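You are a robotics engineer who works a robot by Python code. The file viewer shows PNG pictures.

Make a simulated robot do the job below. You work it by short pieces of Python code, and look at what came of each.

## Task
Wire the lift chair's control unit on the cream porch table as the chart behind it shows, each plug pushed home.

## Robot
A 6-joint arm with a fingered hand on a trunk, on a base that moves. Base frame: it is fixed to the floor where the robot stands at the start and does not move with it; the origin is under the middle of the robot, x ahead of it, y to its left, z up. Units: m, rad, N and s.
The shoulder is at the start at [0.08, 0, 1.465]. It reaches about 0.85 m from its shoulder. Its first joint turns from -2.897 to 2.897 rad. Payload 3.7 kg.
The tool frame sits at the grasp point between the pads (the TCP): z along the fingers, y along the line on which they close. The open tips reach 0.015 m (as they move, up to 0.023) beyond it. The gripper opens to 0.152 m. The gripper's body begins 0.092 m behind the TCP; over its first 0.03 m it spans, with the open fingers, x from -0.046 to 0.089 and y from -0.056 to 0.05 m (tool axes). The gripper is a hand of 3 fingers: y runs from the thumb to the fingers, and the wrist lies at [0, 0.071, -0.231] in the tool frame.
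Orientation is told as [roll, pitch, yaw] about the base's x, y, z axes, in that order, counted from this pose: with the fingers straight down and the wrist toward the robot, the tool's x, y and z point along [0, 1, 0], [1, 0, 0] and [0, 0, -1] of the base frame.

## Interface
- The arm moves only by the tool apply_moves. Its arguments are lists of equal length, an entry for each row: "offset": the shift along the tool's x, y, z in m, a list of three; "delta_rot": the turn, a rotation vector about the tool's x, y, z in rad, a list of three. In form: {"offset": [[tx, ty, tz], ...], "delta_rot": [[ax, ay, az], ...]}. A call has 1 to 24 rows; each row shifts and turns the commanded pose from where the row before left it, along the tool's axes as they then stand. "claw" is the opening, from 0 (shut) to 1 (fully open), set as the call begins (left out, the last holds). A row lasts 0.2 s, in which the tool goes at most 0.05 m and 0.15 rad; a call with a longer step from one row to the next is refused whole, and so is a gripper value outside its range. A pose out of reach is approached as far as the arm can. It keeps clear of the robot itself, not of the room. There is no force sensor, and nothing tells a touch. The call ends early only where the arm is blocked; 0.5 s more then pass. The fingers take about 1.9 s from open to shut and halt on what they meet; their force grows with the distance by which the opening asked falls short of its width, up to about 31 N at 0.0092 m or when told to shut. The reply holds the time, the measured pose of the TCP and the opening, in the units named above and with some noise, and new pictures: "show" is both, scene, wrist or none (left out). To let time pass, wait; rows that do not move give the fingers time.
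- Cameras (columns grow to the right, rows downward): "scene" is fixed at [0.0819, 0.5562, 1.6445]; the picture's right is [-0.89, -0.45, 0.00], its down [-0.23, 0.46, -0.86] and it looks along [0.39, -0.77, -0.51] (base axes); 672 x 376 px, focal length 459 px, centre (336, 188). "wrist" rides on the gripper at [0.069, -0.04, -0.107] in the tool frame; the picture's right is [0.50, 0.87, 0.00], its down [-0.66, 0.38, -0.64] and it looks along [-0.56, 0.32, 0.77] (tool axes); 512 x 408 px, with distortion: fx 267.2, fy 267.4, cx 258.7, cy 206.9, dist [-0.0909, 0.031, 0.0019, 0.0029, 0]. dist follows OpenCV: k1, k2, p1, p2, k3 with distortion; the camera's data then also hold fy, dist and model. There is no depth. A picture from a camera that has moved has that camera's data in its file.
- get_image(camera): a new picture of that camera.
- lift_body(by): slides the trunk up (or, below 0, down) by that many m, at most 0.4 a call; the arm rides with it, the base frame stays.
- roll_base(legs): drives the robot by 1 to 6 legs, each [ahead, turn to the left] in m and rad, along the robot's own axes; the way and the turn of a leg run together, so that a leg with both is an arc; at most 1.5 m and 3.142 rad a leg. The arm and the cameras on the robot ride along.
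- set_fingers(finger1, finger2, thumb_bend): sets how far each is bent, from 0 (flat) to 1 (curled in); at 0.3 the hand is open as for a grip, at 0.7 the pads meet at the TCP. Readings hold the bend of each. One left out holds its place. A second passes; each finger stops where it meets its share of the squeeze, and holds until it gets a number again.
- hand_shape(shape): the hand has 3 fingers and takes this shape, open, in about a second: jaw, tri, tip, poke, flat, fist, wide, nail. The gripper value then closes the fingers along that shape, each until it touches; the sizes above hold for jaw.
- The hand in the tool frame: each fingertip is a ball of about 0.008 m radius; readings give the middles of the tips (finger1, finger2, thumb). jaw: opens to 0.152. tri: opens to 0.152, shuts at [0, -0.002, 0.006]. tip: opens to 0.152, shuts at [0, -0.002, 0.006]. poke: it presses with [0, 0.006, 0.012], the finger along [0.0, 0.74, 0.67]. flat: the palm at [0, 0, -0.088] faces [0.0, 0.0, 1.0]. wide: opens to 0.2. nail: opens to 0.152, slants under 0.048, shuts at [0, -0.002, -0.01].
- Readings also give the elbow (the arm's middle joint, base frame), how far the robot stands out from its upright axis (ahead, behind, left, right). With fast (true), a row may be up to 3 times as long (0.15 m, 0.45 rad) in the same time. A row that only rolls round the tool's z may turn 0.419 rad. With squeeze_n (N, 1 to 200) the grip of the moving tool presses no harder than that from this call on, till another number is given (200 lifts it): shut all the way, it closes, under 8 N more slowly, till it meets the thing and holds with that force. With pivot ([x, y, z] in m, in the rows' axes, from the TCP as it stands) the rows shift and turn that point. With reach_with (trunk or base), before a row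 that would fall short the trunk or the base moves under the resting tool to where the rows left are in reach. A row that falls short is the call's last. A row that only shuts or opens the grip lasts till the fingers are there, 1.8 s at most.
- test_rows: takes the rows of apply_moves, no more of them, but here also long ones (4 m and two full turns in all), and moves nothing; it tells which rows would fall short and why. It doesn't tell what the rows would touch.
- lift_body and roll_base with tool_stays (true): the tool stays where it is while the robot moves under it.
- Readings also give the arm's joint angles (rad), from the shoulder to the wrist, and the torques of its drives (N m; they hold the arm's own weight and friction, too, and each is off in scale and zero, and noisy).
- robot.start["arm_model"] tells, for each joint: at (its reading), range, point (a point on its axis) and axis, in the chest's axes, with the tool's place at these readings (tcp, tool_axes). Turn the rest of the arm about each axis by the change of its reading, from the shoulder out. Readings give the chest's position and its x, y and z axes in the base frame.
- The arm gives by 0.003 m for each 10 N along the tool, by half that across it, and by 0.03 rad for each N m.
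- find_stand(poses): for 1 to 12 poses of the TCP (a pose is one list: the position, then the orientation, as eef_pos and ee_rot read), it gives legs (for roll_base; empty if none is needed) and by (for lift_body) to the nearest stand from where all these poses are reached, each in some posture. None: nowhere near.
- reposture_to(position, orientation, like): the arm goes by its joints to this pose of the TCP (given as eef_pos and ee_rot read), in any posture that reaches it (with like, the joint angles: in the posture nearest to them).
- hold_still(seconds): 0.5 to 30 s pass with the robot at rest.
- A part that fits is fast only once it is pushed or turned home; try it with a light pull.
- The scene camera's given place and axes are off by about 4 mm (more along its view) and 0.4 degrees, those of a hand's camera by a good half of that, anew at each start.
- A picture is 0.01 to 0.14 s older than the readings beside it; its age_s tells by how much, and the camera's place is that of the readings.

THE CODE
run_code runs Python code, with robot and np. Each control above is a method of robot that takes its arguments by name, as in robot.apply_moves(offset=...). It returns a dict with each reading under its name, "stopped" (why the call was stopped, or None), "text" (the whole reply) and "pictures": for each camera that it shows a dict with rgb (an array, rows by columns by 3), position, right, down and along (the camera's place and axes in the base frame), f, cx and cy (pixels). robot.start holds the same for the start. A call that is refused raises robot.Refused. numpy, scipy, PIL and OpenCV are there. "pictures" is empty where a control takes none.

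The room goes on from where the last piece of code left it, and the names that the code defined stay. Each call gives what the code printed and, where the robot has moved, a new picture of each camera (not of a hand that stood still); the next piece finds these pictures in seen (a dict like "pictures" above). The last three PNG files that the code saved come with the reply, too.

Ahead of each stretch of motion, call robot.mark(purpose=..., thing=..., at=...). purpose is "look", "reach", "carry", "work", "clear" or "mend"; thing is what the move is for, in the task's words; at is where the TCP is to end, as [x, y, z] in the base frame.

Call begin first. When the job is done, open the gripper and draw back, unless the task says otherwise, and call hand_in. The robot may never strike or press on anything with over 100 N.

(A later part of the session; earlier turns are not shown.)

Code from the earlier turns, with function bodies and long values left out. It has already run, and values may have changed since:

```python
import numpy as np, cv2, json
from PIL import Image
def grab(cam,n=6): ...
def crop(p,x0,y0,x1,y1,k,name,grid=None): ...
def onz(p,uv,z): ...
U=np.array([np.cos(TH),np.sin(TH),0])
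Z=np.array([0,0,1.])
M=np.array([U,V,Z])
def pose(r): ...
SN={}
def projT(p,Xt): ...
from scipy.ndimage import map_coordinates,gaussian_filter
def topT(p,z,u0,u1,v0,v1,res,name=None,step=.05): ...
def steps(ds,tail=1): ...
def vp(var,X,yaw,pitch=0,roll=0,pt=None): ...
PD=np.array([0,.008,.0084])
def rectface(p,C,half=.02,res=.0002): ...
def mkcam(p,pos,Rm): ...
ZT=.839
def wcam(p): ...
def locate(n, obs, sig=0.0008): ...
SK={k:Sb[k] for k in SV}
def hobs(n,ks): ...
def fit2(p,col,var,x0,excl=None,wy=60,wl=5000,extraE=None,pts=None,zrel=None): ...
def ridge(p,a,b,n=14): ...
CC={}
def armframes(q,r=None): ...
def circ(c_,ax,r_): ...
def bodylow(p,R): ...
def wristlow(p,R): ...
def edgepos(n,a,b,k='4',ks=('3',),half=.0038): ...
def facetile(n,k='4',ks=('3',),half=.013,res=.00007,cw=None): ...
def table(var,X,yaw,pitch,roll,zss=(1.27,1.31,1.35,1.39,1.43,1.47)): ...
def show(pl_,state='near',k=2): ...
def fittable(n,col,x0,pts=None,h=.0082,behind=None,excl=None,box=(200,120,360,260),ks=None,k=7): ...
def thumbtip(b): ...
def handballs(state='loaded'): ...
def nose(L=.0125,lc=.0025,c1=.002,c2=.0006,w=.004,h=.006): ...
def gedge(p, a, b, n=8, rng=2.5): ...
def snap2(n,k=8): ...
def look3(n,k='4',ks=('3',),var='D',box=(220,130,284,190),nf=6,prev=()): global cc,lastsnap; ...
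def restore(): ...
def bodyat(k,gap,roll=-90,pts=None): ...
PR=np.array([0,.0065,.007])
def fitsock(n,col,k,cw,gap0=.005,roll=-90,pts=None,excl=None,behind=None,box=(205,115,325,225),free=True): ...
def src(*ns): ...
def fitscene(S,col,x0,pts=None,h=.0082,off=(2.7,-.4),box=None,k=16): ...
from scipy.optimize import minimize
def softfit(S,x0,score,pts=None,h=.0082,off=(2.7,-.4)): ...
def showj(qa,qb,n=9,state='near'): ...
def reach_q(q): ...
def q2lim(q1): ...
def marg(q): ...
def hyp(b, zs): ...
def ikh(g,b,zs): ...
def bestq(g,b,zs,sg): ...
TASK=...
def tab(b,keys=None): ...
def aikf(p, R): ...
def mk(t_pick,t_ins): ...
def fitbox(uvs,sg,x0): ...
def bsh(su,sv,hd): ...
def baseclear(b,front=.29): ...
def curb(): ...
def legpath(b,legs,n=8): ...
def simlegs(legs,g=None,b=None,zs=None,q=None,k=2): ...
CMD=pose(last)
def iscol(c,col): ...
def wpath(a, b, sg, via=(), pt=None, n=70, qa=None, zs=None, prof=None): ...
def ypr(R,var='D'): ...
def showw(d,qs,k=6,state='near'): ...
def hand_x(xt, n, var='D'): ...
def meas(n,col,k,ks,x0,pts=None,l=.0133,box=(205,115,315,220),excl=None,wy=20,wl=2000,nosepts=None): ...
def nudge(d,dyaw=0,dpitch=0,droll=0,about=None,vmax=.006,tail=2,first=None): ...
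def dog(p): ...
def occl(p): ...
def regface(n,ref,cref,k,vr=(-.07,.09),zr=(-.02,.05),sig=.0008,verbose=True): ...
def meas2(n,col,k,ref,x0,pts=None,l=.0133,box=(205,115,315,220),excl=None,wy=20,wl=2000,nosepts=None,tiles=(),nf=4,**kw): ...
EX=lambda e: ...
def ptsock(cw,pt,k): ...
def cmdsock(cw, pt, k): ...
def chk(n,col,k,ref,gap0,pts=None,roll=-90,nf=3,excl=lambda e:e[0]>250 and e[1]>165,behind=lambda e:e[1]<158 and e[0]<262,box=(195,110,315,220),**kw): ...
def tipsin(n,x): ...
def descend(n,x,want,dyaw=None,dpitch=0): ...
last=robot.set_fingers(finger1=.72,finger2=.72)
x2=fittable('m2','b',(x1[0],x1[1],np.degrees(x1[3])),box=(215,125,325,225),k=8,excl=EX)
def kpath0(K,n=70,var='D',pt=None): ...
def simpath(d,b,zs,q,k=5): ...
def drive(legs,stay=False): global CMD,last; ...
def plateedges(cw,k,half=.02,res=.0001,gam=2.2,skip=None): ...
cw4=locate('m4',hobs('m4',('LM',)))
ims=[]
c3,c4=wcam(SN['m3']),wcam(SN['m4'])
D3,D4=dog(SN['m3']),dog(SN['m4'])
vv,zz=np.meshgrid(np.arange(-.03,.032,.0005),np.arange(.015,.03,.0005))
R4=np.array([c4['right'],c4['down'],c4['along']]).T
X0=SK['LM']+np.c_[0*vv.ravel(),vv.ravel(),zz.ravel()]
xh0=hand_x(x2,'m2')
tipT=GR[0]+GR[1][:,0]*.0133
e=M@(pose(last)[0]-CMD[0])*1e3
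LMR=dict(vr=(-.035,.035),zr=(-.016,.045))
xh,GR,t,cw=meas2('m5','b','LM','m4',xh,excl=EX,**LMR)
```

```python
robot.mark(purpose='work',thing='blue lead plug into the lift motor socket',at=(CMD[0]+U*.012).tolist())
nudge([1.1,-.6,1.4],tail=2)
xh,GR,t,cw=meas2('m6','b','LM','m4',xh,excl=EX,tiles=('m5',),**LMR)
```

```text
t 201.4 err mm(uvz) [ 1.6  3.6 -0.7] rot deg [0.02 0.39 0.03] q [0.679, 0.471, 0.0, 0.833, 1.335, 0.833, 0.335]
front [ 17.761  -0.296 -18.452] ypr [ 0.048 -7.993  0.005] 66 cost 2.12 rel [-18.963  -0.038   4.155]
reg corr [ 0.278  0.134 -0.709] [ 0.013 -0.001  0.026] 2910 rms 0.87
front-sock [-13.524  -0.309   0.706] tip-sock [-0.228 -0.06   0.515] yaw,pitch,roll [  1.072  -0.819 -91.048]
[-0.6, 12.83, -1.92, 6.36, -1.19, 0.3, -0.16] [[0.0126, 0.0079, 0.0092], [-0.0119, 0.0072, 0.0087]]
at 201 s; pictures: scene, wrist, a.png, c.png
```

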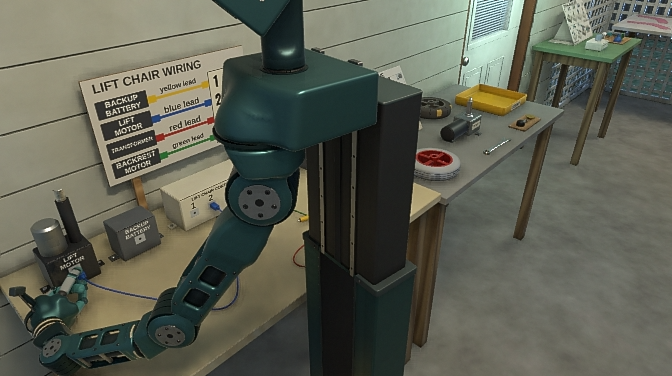

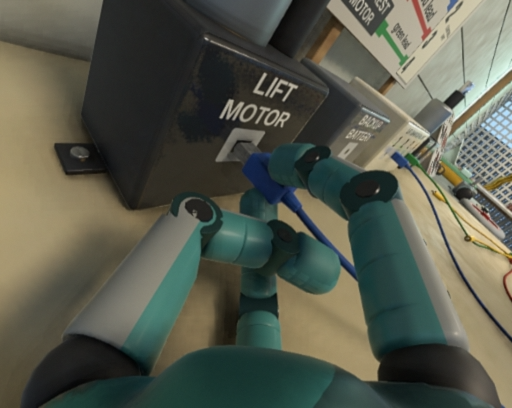

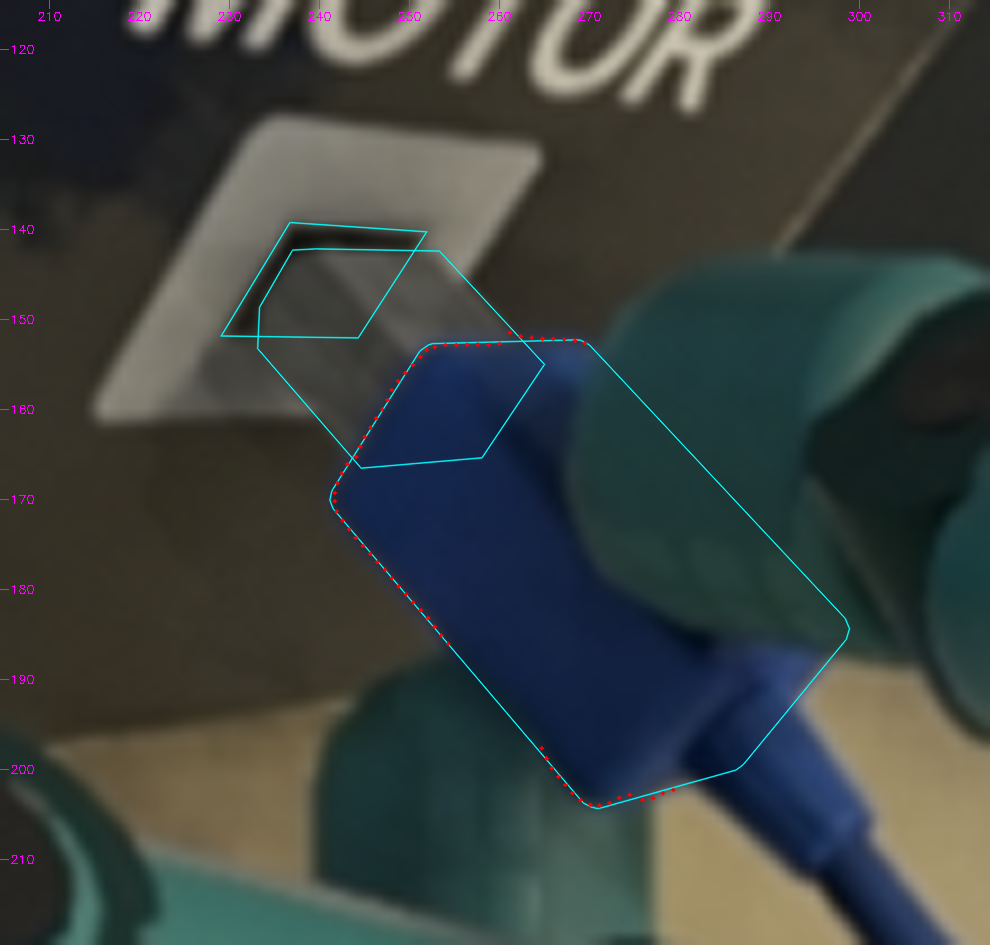

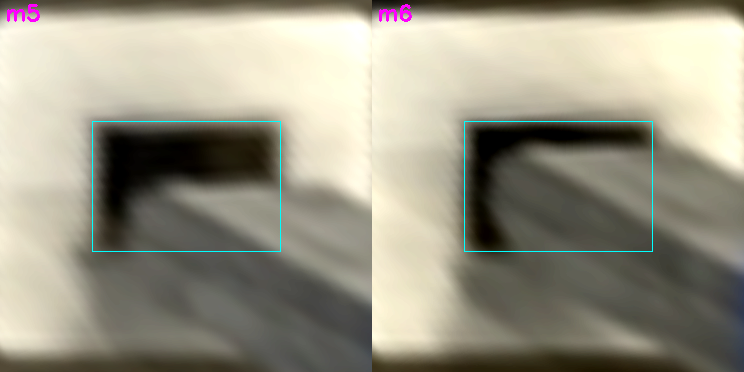

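```python
steps([[.002,.0002,-.0002],[.003,0,0],[.003,0,0],[.0025,0,0]],tail=2)
xh2,GR2,t,cw=meas2('m7','b','LM','m4',xh,excl=EX,nf=3,**LMR)
print(ptsock(cw,PR,'LM'),cmdsock(cw,PR,'LM'))
```

```text
t 202.6 err mm(uvz) [-2.5  2.7 -1.9] rot deg [ 0.1   0.47 -0.2 ] q [0.691, 0.506, 0.0, 0.768, 1.304, 0.829, 0.377]
front [ 16.999  -0.236 -18.329] ypr [ 0.556 -8.895 -0.008] 64 cost 3.0 rel [-17.991  -0.149   4.426]
reg corr [ 0.884  0.661 -0.306] [-0.014 -0.008  0.064] 4671 rms 1.06
front-sock [-6.309 -0.405  0.244] tip-sock [ 6.987 -0.4   -0.076] yaw,pitch,roll [  0.02   -1.38  -91.116]
[0.72, 14.8, -1.93, 6.89, -1.4, 0.01, -0.19] [[0.013, 0.0067, 0.0088], [-0.0119, 0.0072, 0.0087]]
[-25.275   5.531   0.177] [-22.792   2.855   2.087]
at 203 s; pictures: scene, wrist, a.png, c.png
```

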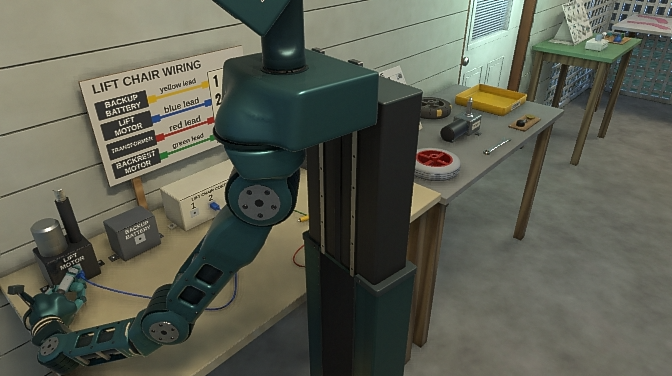

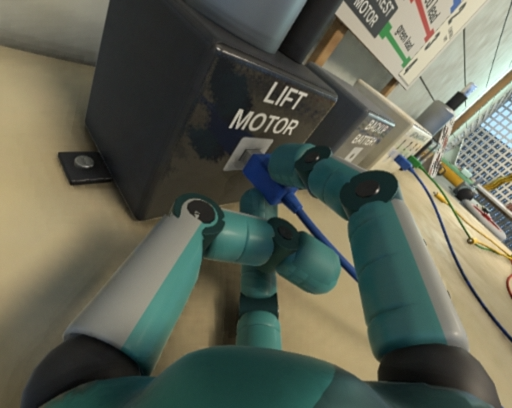

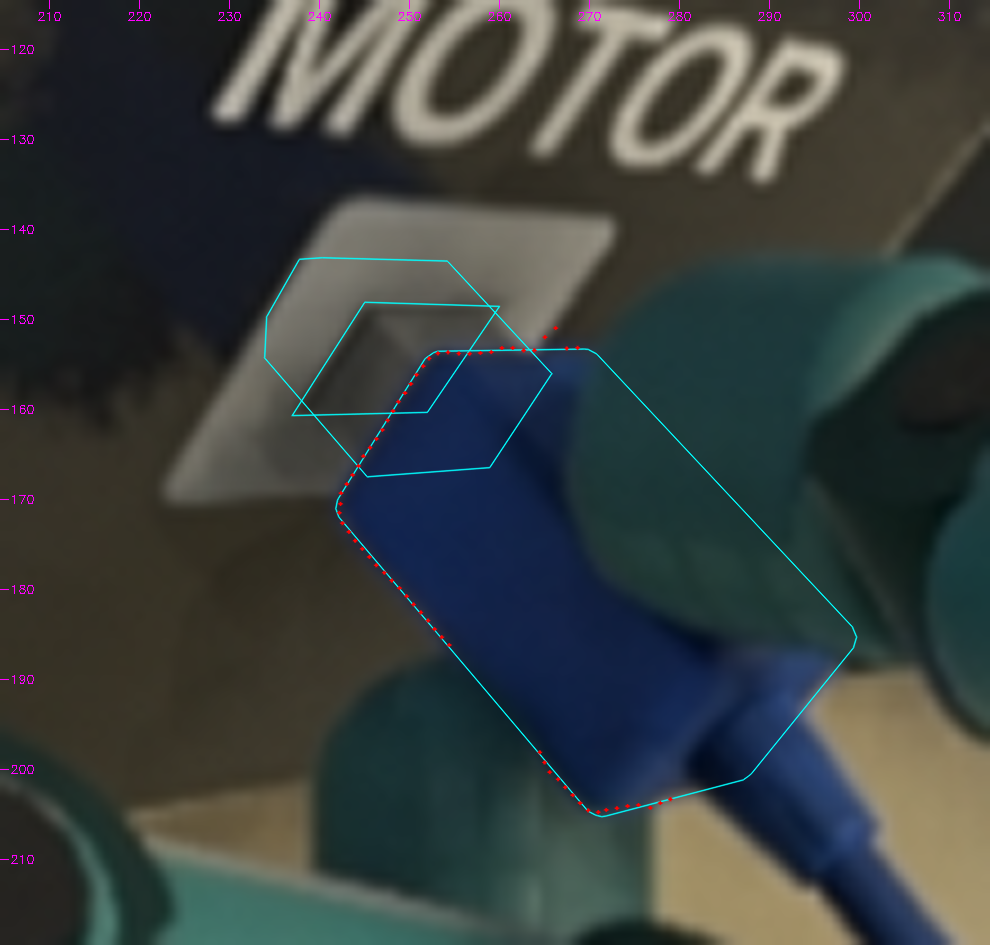

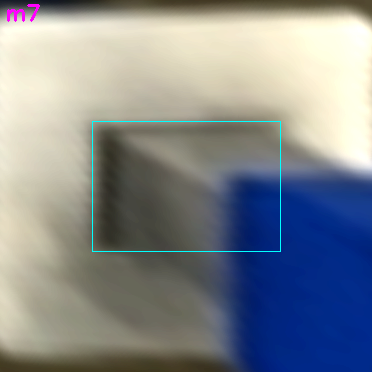

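```python
cur=cmdsock(cw,PR,'LM')+[0,2.6,-1.0];dd=np.array([-43,-.6,1.3])-cur;print(dd)
robot.mark(purpose='reach',thing='rear of the blue lead plug in the lift motor socket',at=(CMD[0]+M.T@dd*1e-3).tolist())
last=robot.set_fingers(finger1=.635,finger2=.65);print(last['bend'],last['fingertips'],last['joint torques'])
steps(np.array([[dd[0]*.3,0,0],[dd[0]*.4,dd[1]*.4,dd[2]*.3],[dd[0]*.3,dd[1]*.6,dd[2]*.7]])*1e-3,tail=1)
cw,xs,rear,Rps=chk('m8','b','LM','m4',.006,excl=lambda e:e[0]>262 and e[1]>160,**LMR)
```

```text
[-20.208  -6.055   0.213]
[0.63, 0.64, 1.0] [[0.0172, 0.0096, 0.0089], [-0.0155, 0.0091, 0.0076], [0.0002, 0.0291, -0.0402]] [-0.44, 12.78, -1.93, 6.18, -0.8, 0.25, -0.06]
t 205.3 err mm(uvz) [0.1 1.8 0.6] rot deg [ 0.11 -0.01  0.03] q [0.672, 0.417, 0.0, 0.925, 1.363, 0.831, 0.288]
reg corr [ 0.869  0.802 -0.597] [-0.034  0.062  0.039] 3117 rms 1.28
gap mm 7.3 ypr [-1.3 -3.4 -0.8] off [-0.1  0.6] 106 0.19 rear [-34.2   0.7   2.7]
PR [-44.213  -0.485   2.319] tips [[-45.8, -3.0, 19.8], [-46.1, -1.1, -11.5], [-94.2, 15.1, 2.6]] [0.64, 0.66, 1.0] [-0.56, 11.67, -1.88, 5.99, -0.59, 0.04, 0.03]
at 205 s; pictures: scene, wrist, a.png
```

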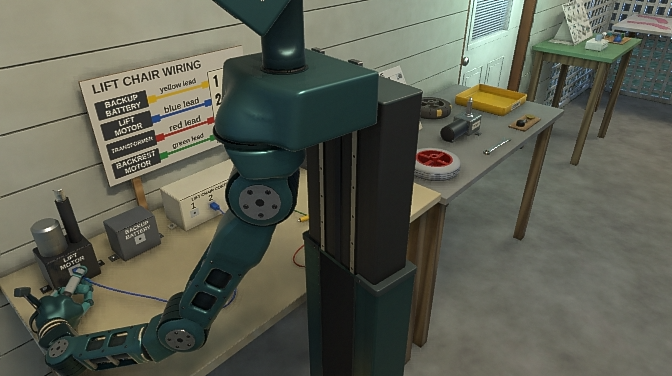

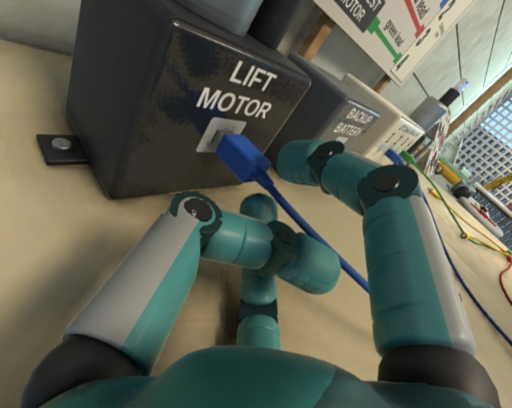

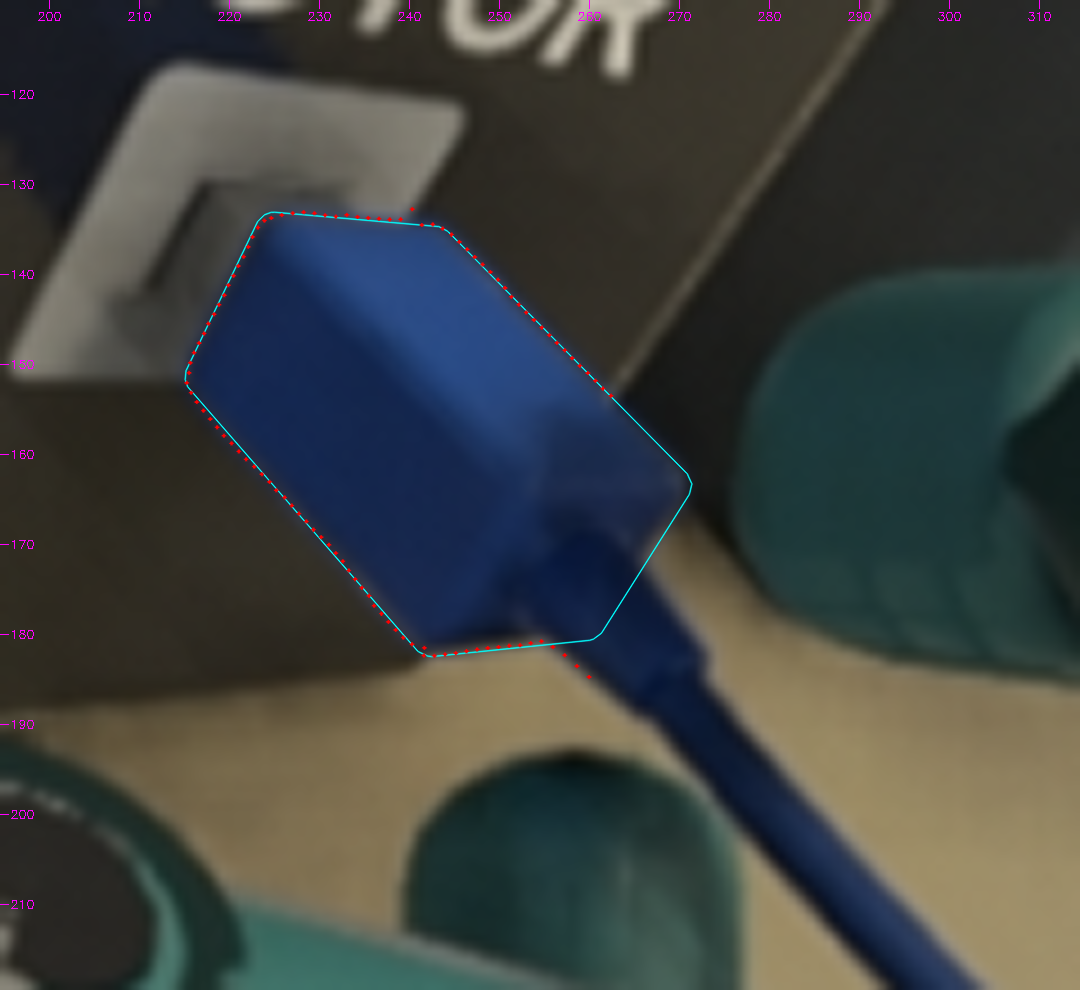

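```python
last=robot.set_fingers(finger1=.74,finger2=.74)
cw,xs,rear,Rps=chk('m9','b','LM','m4',.007,nf=2,**LMR)
```

```text
reg corr [ 1.031  0.791 -0.807] [-0.022  0.096  0.051] 3133 rms 1.27
gap mm 7.2 ypr [-1.4 -0.3 -1.9] off [-0.1  0.1] 101 0.16 rear [-34.2   0.8   0.2]
PR [-45.273  -0.197   1.763] tips [[-44.9, 4.7, 6.3], [-45.7, 0.5, -9.6], [-96.5, 16.6, 1.6]] [0.72, 0.68, 1.0] [-0.22, 13.27, -1.93, 6.43, -1.14, 0.0, -0.08]
at 206 s; pictures: scene, wrist, a.png
```

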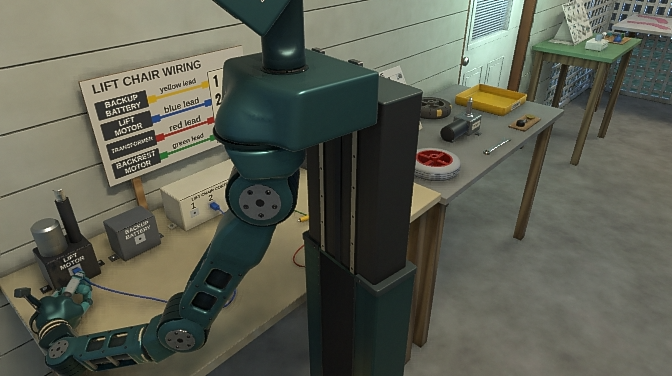

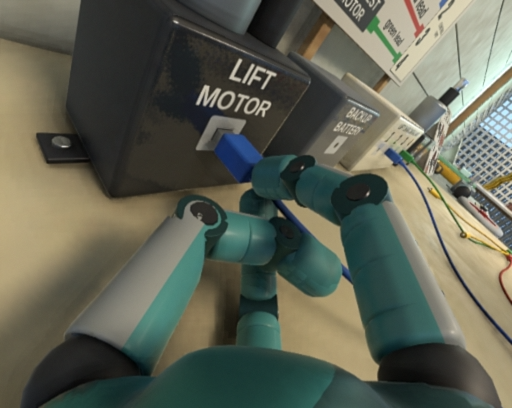

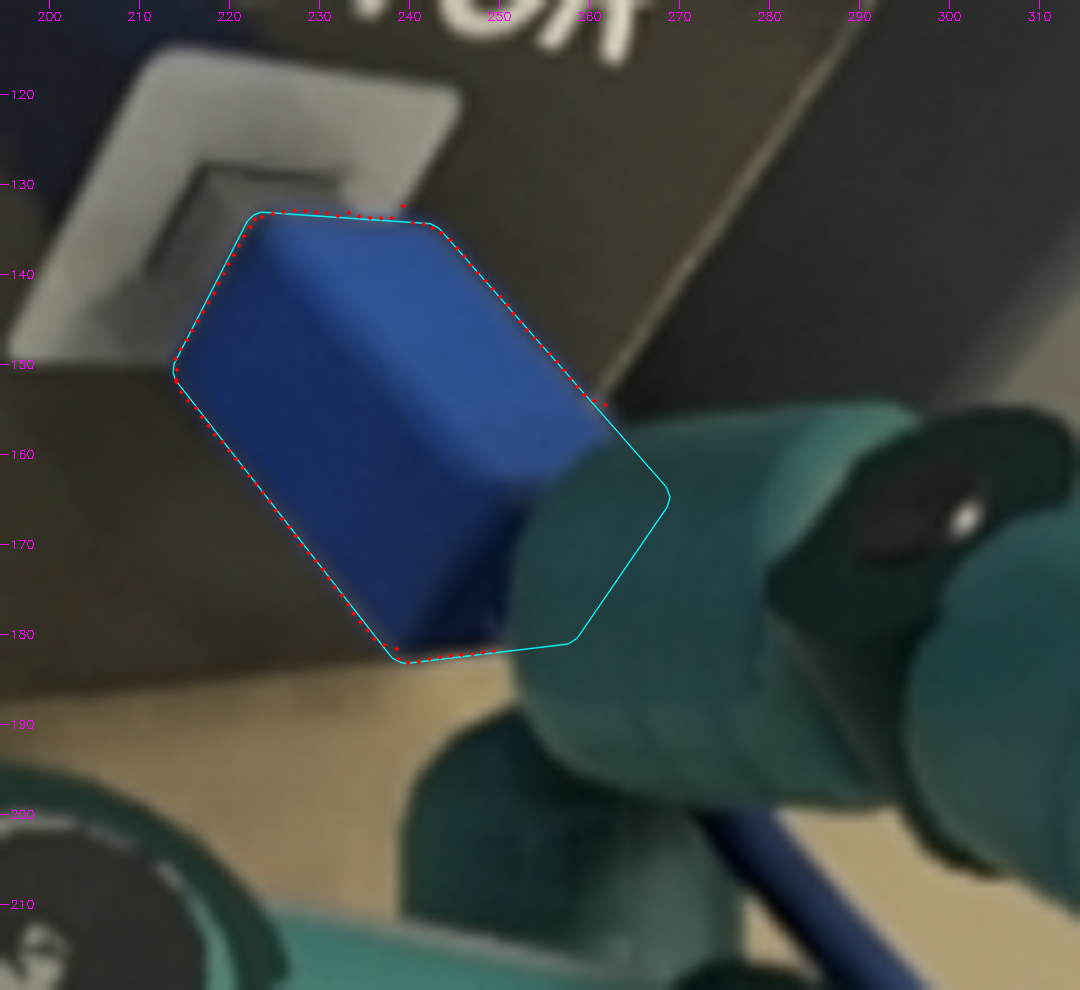

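```python
robot.mark(purpose='work',thing='blue lead plug, pressed home in the lift motor socket',at=(CMD[0]+M.T@np.array([.017,0,0])).tolist())
steps([[.0025,0,.0003],[.0035,.0003,0],[.004,.0003,0],[.0035,0,0],[.0035,0,0]],tail=1)
cw,xs,rear,Rps=chk('m10','b','LM','m4',.002,nf=2,**LMR)
print('cmd',cmdsock(cw,PR,'LM'))
```

```text
t 208.1 err mm(uvz) [-8.1  2.6  1.4] rot deg [ 0.   -0.38 -0.31] q [0.688, 0.471, 0.0, 0.822, 1.312, 0.836, 0.356]
reg corr [ 0.689  1.097 -0.864] [0.004 0.023 0.037] 2806 rms 0.9
gap mm 0.0 ypr [-1.1 -1.6 -2. ] off [ 0.  -0.1] 92 0.14 rear [-27.    0.5   0.7]
PR [-34.853   0.79    2.416] tips [[-35.8, 7.7, 8.4], [-35.2, 1.5, -8.9], [-84.3, 16.6, 2.8]] [0.72, 0.68, 1.0] [2.37, 17.48, -1.86, 7.16, -1.44, -1.55, -0.07]
cmd [-26.695  -1.823   1.013]
at 208 s; pictures: scene, wrist, a.png
```

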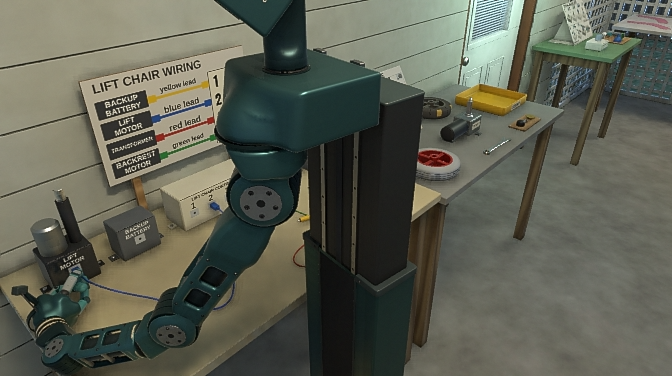

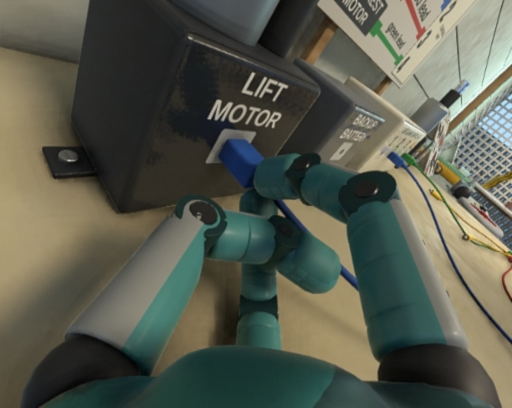

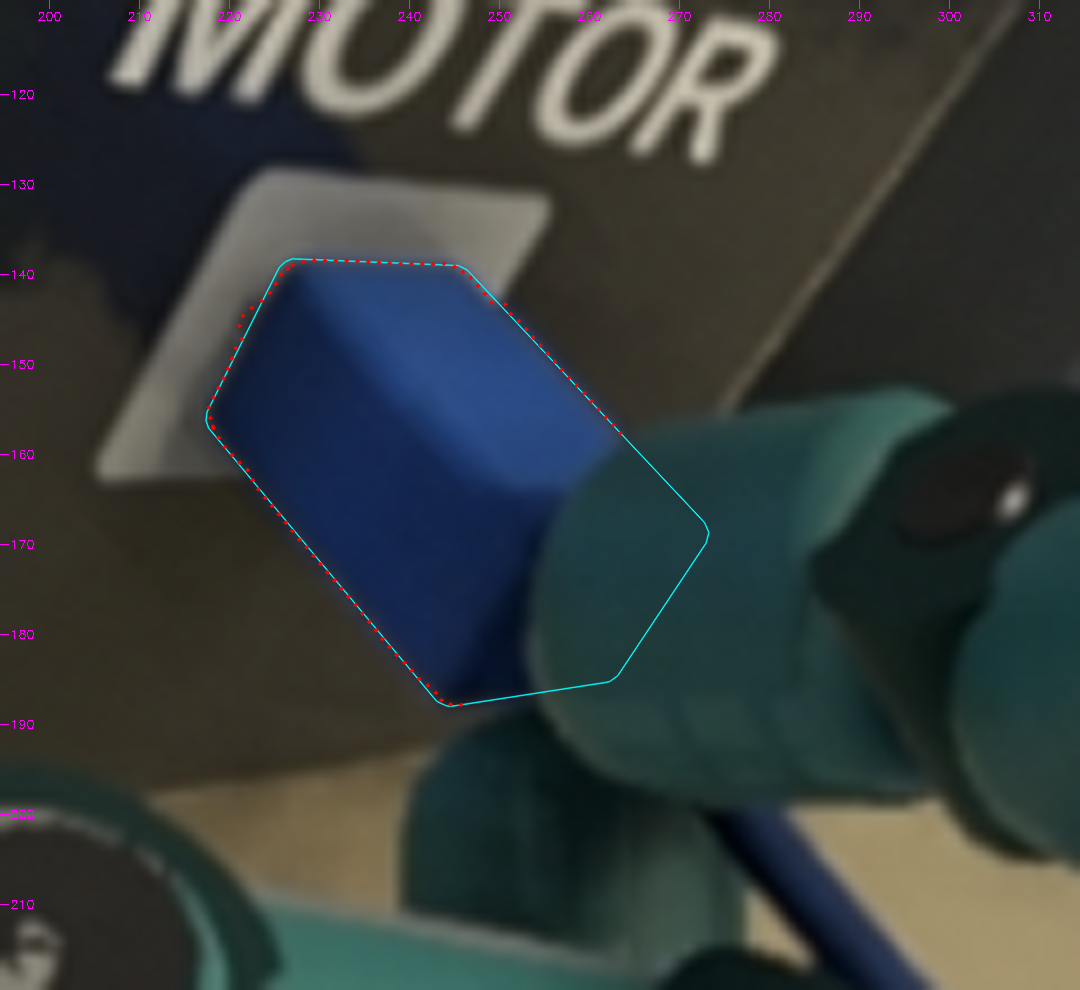

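```python
robot.mark(purpose='work',thing='blue lead plug in the lift motor socket, light pull',at=(CMD[0]+M.T@np.array([-.013,0,0])).tolist())
steps([[-.005,0,.0003],[-.0045,0,.0003],[-.002,0,0],[-.002,0,0]],tail=1)
cw,xs,rear,Rps=chk('m11','b','LM','m4',.0,nf=2,**LMR)
print('cmd',cmdsock(cw,PR,'LM'))
S=grab('scene',6);crop(S,130,160,350,340,5,'b.png',20)
crop(SN['m11'],370,130,512,350,5,'c.png',20)
```

```text
t 209.2 err mm(uvz) [3.  2.7 0.1] rot deg [-0.08 -0.14  0.04] q [0.681, 0.431, 0.0, 0.904, 1.347, 0.824, 0.304]
reg corr [ 0.478  0.608 -1.077] [0.032 0.002 0.049] 2845 rms 0.93
gap mm 0.3 ypr [-0.  -2.1 -2.5] off [0. 0.] 100 0.15 rear [-27.3   0.    1.1]
PR [-37.314  -0.173   2.856] tips [[-38.3, 5.4, 8.1], [-37.7, 0.5, -8.5], [-86.9, 15.3, 3.5]] [0.72, 0.68, 1.0] [-1.35, 10.61, -1.91, 6.45, -0.99, 0.87, -0.17]
cmd [-40.311  -2.863   2.742]
at 209 s; pictures: scene, wrist, a.png, b.png, c.png
```

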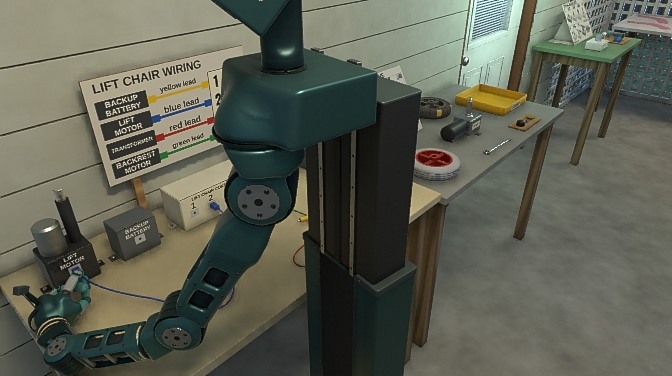

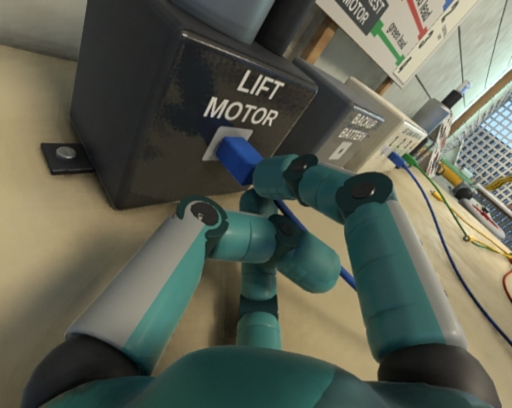

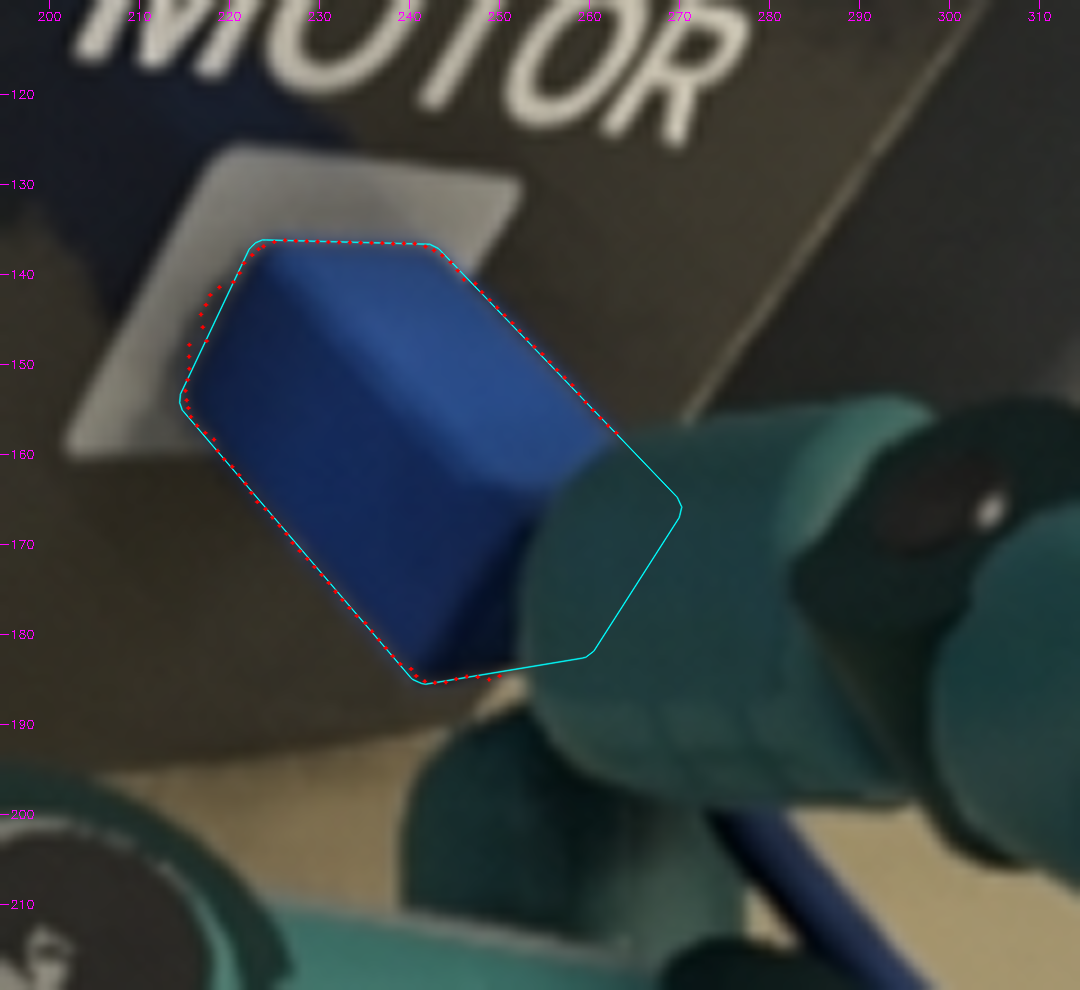

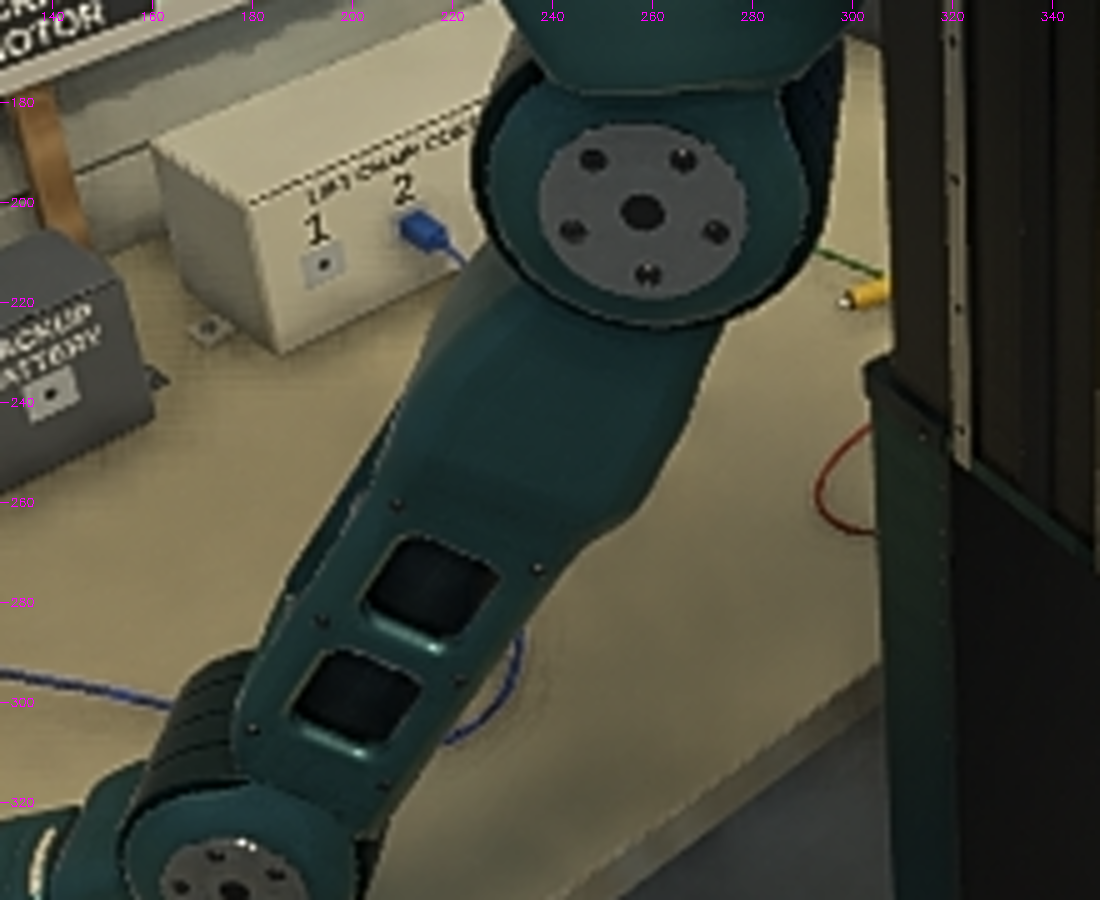

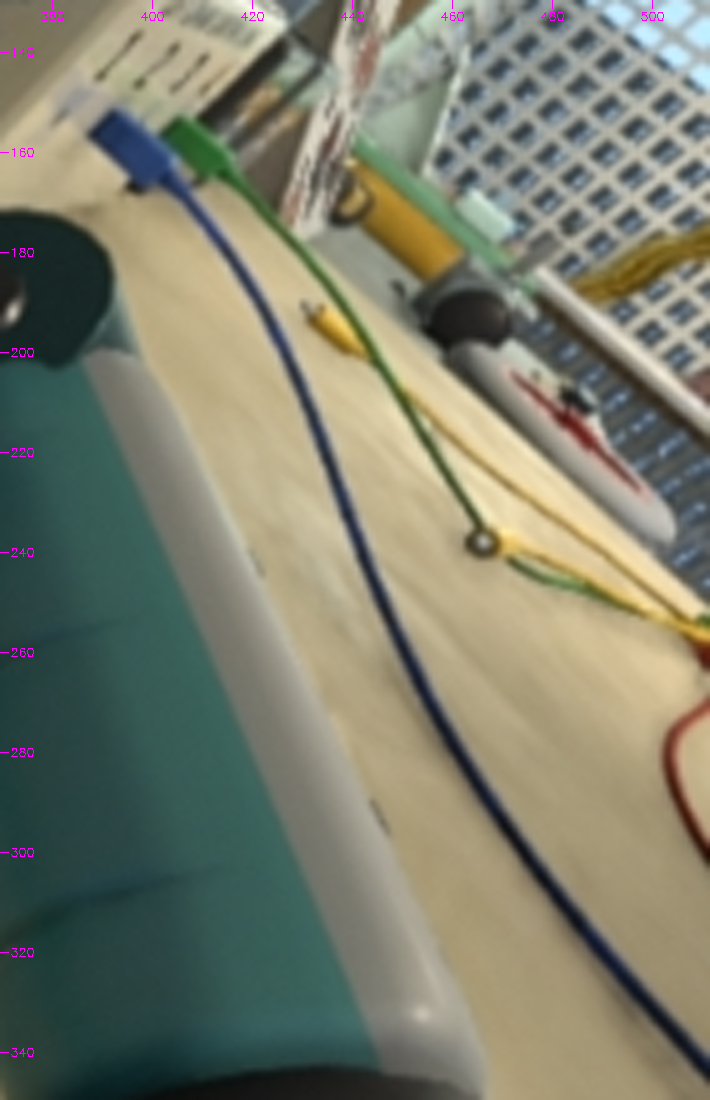

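```python
ims=[]
for n in('k7','k10','m8','h21'):
    ims.append(topT(wcam(SN[n]),ZT+.003,.54,1.02,-.62,-.02,.001))
Image.fromarray(np.vstack([np.hstack(ims[:2]),np.hstack(ims[2:])])).save('a.png')
for n in SN:
    p=SN[n]
    if 'r' in p: 
        pp,R=pose(p['r']);print(n,round(p['r']['t']),np.round(M@pp,2),ypr(R),end=' | ')
```

```text
a0 8 [ 0.67 -0.4   0.97] [-132.8  -58.4   -6.4] | a1 10 [ 0.76 -0.24  0.95] [-89.5 -68.1   0.5] | b0 12 [ 0.77 -0.24  0.88] [-90.4 -67.8  -0.5] | b1 13 [ 0.77 -0.24  0.85] [-90.2 -67.7  -0.3] | b2 14 [ 0.77 -0.24  0.85] [-90.2 -67.7  -0.3] | b3 15 [ 0.77 -0.24  0.85] [-89.7 -68.1   0.3] | c0 17 [ 0.79 -0.25  0.88] [-90.3 -67.7  -0.1] | c1 20 [ 0.87 -0.38  0.87] [-179.4  -67.9    0.5] | c2 21 [ 0.87 -0.38  0.86] [-179.1  -68.     0.8] | c3 22 [ 0.87 -0.38  0.86] [-179.3  -67.9    0.7] | d0 26 [ 0.75 -0.49  0.9 ] [ 90.2 -68.3   0.3] | d1 27 [ 0.75 -0.49  0.85] [ 90.2 -68.3   0.3] | d2 29 [ 0.77 -0.49  0.86] [ 90.2 -68.3   0.3] | d3 30 [ 0.78 -0.49  0.86] [ 90.2 -68.3   0.3] | d4 32 [ 0.78 -0.49  0.86] [ 90.2 -68.3   0.3] | d5 33 [ 0.79 -0.49  0.86] [ 90.2 -68.3   0.3] | e0 38 [ 0.78 -0.5   0.89] [-33.7 -11.4 -36.2] | e1 40 [ 0.78 -0.49  0.85] [-33.8 -11.5 -36.3] | e2 40 [ 0.78 -0.49  0.85] [-33.7 -11.5 -36.2] | e3 42 [ 0.78 -0.5   0.85] [-33.8 -11.3 -36.4] | e4 43 [ 0.78 -0.49  0.88] [-33.7 -11.4 -36.2] | f0 45 [ 0.78 -0.49  0.85] [-33.7 -11.4 -36.2] | f1 50 [ 0.78 -0.51  0.91] [-74.8  -0.1  -0.2] | f2 51 [ 0.78 -0.51  0.86] [-74.7  -0.1  -0.1] | f3 52 [ 0.78 -0.51  0.86] [-74.7  -0.1  -0.1] | f4 53 [ 0.78 -0.51  0.86] [-74.8  -0.1  -0.2] | f5 54 [ 0.78 -0.51  0.9 ] [-74.7  -0.1  -0.1] | g0 58 [ 0.92 -0.17  0.93] [ -0.1   0.  -85.9] | W0 0 [ 0.07 -0.46  1.1 ] [-164.8  -38.    -0.1] | g1 60 [ 0.97 -0.16  0.89] [ -0.1   1.2 -87.2] | g2 62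 [ 0.97 -0.16  0.89] [ -4.3   0.3 -87.1] | g3 63 [ 0.98 -0.16  0.89] [ -4.2   0.5 -87.1] | g3b 63 [ 0.98 -0.16  0.89] [ -4.2   0.5 -87.1] | g3c 63 [ 0.98 -0.16  0.89] [ -4.2   0.5 -87.1] | g4 64 [ 0.98 -0.17  0.89] [ -8.4   0.3 -86.9] | g5 65 [ 0.98 -0.17  0.89] [ -8.4   0.3 -86.9] | g6 66 [ 0.98 -0.17  0.89] [ -8.4   0.3 -86.9] | g7 67 [ 0.98 -0.17  0.89] [ -8.4   0.3 -86.9] | g8 68 [ 0.98 -0.16  0.89] [ -0.    0.3 -86.9] | g9 70 [ 0.99 -0.16  0.89] [ -0.2   0.1 -86.9] | g10 71 [ 0.99 -0.16  0.89] [ -0.   -1.5 -91.7] | g11 73 [ 0.99 -0.16  0.89] [ -0.1  -1.5 -91.6] | g12 74 [ 0.99 -0.15  0.89] [ -0.1  -1.5 -91.6] | g13 76 [ 0.97 -0.15  0.89] [ -0.   -1.5 -91.6] | h0 79 [ 0.94 -0.17  0.87] [-18.    5.7  -0.1] | h1 86 [ 0.93 -0.16  0.86] [-17.9   6.9  -0.3] | h2 88 [ 0.93 -0.16  0.86] [-14.1  16.    0. ] | h3 89 [ 0.93 -0.16  0.86] [-14.1  16.   -0. ] | h4 90 [ 0.93 -0.16  0.86] [-14.1  16.   -0. ] | h5 93 [ 0.96 -0.16  0.89] [ 12.2  -1.6 -91.3] | h6 96 [ 0.96 -0.16  0.89] [ 12.2  -1.7 -91.2] | h7 98 [ 0.97 -0.16  0.89] [ 10.6  -0.3 -90.9] | h8 99 [ 0.97 -0.16  0.89] [ 10.6  -0.3 -90.9] | h9 100 [ 0.98 -0.16  0.89] [ 10.5  -0.3 -90.9] | h10 100 [ 0.98 -0.16  0.89] [ 10.5  -0.3 -90.9] | h11 112 [ 0.98 -0.16  0.89] [ 10.7  -0.3 -90.9] | h12 114 [ 0.98 -0.16  0.89] [ 10.6  -0.4 -90.8] | h13 115 [ 0.98 -0.16  0.89] [ 10.4  -0.4 -90.9] | h14 116 [ 0.99 -0.16  0.89] [ 10.5  -0.5 -90.8] | h15 120 [ 0.96 -0.16  0.89] [ 10.5  -0.5 -90.9] | h16 122 [ 0.96 -0.16  0.89] [ 10.6  -0.4 -90.9] | h17 123 [ 0.97 -0.16  0.89] [ 10.6  -0.4 -90.9] | h18 126 [ 0.96 -0.16  0.89] [ 10.6  -0.4 -90.9] | h19 126 [ 0.97 -0.16  0.89] [ 10.6  -0.5 -90.9] | h20 128 [ 0.97 -0.16  0.89] [ 10.5  -0.5 -90.9] | h21 130 [ 0.96 -0.16  0.89] [ 10.6  -0.5 -90.9] | h22 132 [ 0.96 -0.17  0.89] [ 10.6  -0.4 -90.9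] | h23 134 [ 0.97 -0.16  0.89] [ 10.4  -0.3 -91. ] | h24 134 [ 0.97 -0.16  0.89] [ 10.3  -0.2 -91.1] | h25 135 [ 0.97 -0.16  0.89] [ 10.7  -0.3 -91. ] | k0 160 [0.69 0.11 0.89] [87.9 -0.4 -0.1] | k1 163 [0.69 0.11 0.86] [84.   4.1 -0. ] | k2 165 [0.69 0.11 0.86] [84.1  4.1  0. ] | k3 170 [ 0.96 -0.04  0.89] [  4.   -1.1 -91. ] | k4 171 [ 0.97 -0.04  0.89] [  4.3  -0.4 -91.1] | k5 172 [ 0.97 -0.04  0.89] [  4.3  -0.5 -91.1] | k6 173 [ 0.98 -0.04  0.89] [  4.1  -0.3 -91.2] | k7 176 [ 0.96 -0.04  0.89] [  4.3  -0.5 -91. ] | k8 178 [ 0.96 -0.04  0.89] [  4.3  -0.3 -91.1] | k9 179 [ 0.97 -0.04  0.89] [  3.9  -0.1 -91.2] | k10 180 [ 0.97 -0.04  0.89] [  4.5  -0.5 -91.1] | m0 188 [0.65 0.11 0.89] [85.   9.1 -0.2] | m1 189 [0.65 0.11 0.86] [83.6  9.  -0. ] | m2 190 [0.65 0.11 0.86] [83.5  9.   0. ] | m3 198 [0.96 0.37 0.95] [  9.4  -0.5 -90.9] | m4 199 [0.95 0.37 0.89] [  9.4  -0.6 -90.6] | m5 201 [0.97 0.37 0.89] [  9.   -0.9 -90.9] | m6 201 [0.97 0.37 0.89] [  9.   -0.9 -90.9] | m7 203 [0.98 0.36 0.89] [  8.8  -1.  -90.8] | m8 205 [0.96 0.36 0.89] [  9.   -0.5 -90.9] | m9 206 [0.96 0.36 0.89] [  9.   -0.3 -90.9] | m10 208 [0.97 0.36 0.89] [  8.7  -0.1 -91.1] | m11 209 [0.97 0.36 0.89] [  9.   -0.4 -91.1] |
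at 209 s; pictures: a.png
```

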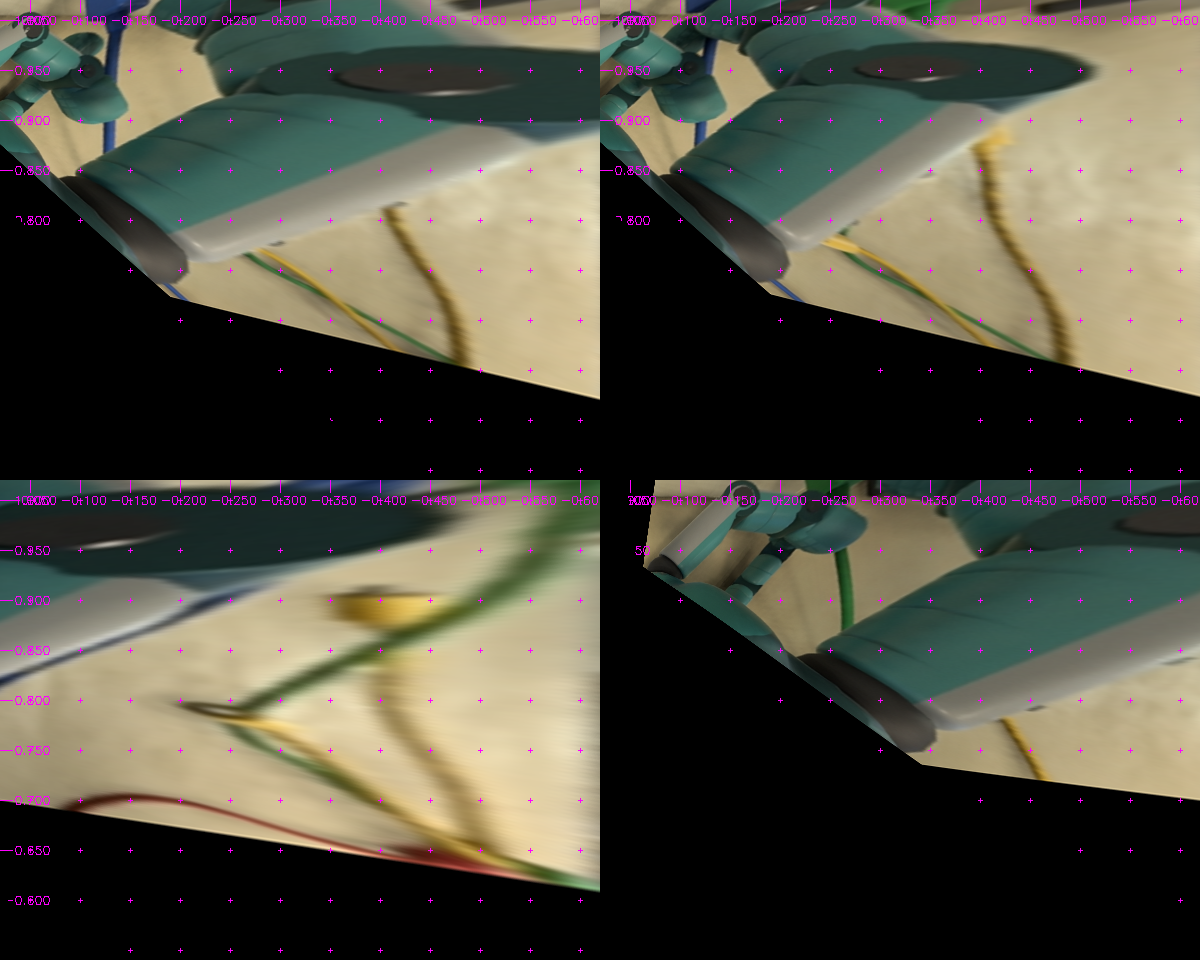

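```python
cS=dict(S);cS['cx']+=2.7;cS['cy']-=.4
crop(S,290,208,312,230,36,'a.png',2)
for z in(.007,.011):
    a,b=M@onz(cS,(298.6,219.8),ZT+z),M@onz(cS,(306,217.6),ZT+z);print(a,b,np.degrees(np.arctan2(*(a-b)[[1,0]])))
c11=CC['m11'];print(M@c11['position'],M@onz(c11,(466,237.7),ZT+.007),M@onz(c11,(466,237.7),ZT+.011))
b0=curb();ZS=(1.23,1.27,1.31,1.35,1.37,1.39,1.41)
TASK['y2']=vp('D',(.775,-.235,.85),80,0,0,PD);TASK['y2t']=vp('D',(.775,-.235,.85),80,-4,0,PD);TASK['y2up']=vp('D',(.775,-.235,.90),80,-4,0,PD);TASK['y1b']=vp('D',(.80,-.27,.85),-80,0,0,PD)
TASK['BM']=vp('D',(.98,-.3424,.89),8,-.5,-91,PD)
for L in(.28,.32):
    bb=legpath(b0,[[-L,0]])[-1];print(baseclear(bb,.28));tab(bb,['y2','y2t','y2up','BB','y1b','s1','g2','BM','r1','s3','TR'])
```

```text
[ 0.794 -0.213  0.846] [ 0.786 -0.236  0.846] 70.4943678279019
[ 0.79  -0.209  0.85 ] [ 0.781 -0.233  0.85 ] 70.4943678279018
[0.916 0.462 0.958] [ 0.794 -0.221  0.846] [ 0.798 -0.197  0.85 ]
[0.32  0.09  0.064]
base [ 0.39  -0.18  81.778]
y2    +-0.99 -0.99 -0.99 -0.99 -0.99 -0.99 -0.99 | --0.19 -0.17 -0.14 -0.07 -0.02 -0.99 -0.99
y2t   +-0.99 -0.99 -0.99 -0.99 -0.99 -0.99 -0.99 | --0.19 -0.17 -0.13 -0.07 -0.03  0.04 -0.99
y2up  +-0.99 -0.99 -0.99 -0.99 -0.99 -0.99 -0.99 | --0.19 -0.19 -0.17 -0.14 -0.12 -0.09 -0.05
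BB    + 0.05  0.14  0.22  0.28  0.31  0.33  0.33 | - 0.62  0.75  0.92  0.75  0.65  0.53  0.37
y1b   +-0.61 -0.58 -0.55 -0.51 -0.50 -0.48 -0.46 | - 0.43  0.47  0.50  0.53  0.55  0.57  0.58
s1    + 0.09  0.14  0.22  0.35  0.45  0.59  0.64 | - 0.17  0.24  0.35  0.50  0.61  0.75  0.93
g2    +-0.46 -0.42 -0.38 -0.34 -0.32 -0.31 -0.29 | - 0.59  0.63  0.67  0.71  0.73  0.74  0.74
BM    + 0.09  0.26  0.58  0.26 -0.99 -0.99 -0.99 | - 1.08  0.89  0.46  0.17 -0.99 -0.99 -0.99
r1    +-0.30 -0.23 -0.17 -0.12 -0.10 -0.08 -0.07 | - 0.46  0.57  0.70  0.84  0.90  0.90  0.90
s3    +-0.24 -0.23 -0.22 -0.21 -0.19 -0.16 -0.11 | --0.11 -0.10 -0.09 -0.07 -0.05 -0.02  0.03
TR    + 0.07  0.12 -0.99 -0.99 -0.99 -0.99 -0.99 | - 0.47  0.25 -0.99 -0.99 -0.99 -0.99 -0.99
[0.36 0.05 0.07]
base [ 0.384 -0.219 81.778]
y2    +-0.99 -0.99 -0.99 -0.99 -0.99 -0.99 -0.99 | --0.12 -0.11 -0.08 -0.04 -0.00  0.04 -0.99
y2t   +-0.99 -0.99 -0.99 -0.99 -0.99 -0.99 -0.94 | --0.12 -0.11 -0.07 -0.03  0.01  0.05  0.10
y2up  +-0.99 -0.99 -0.99 -0.99 -0.99 -0.99 -0.99 | --0.13 -0.13 -0.11 -0.08 -0.06 -0.04 -0.01
BB    + 0.06  0.14  0.21  0.26  0.28  0.12 -0.99 | - 0.74  0.86  0.72  0.51  0.37  0.12 -0.99
y1b   +-0.70 -0.67 -0.64 -0.61 -0.60 -0.58 -0.56 | - 0.35  0.37  0.40  0.43  0.45  0.47  0.49
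s1    + 0.10  0.22  0.33  0.44  0.49  0.54  0.57 | - 0.28  0.37  0.50  0.68  0.80  0.93  0.84
g2    +-0.55 -0.51 -0.47 -0.44 -0.42 -0.41 -0.39 | - 0.50  0.54  0.57  0.61  0.63  0.64  0.66
BM    + 0.29  0.43  0.65  0.32 -0.99 -0.99 -0.99 | - 1.10  0.74  0.22  0.01 -0.99 -0.99 -0.99
r1    +-0.41 -0.35 -0.30 -0.25 -0.23 -0.22 -0.20 | - 0.41  0.53  0.66  0.79  0.81  0.83  0.84
s3    +-0.18 -0.16 -0.14 -0.09 -0.06  0.01  0.13 | --0.06 -0.04 -0.01  0.05  0.09  0.15  0.28
TR    + 0.07  0.13  0.18 -0.99 -0.99 -0.99 -0.99 | - 0.66  0.57  0.35 -0.99 -0.99 -0.99 -0.99
at 209 s; pictures: a.png
```

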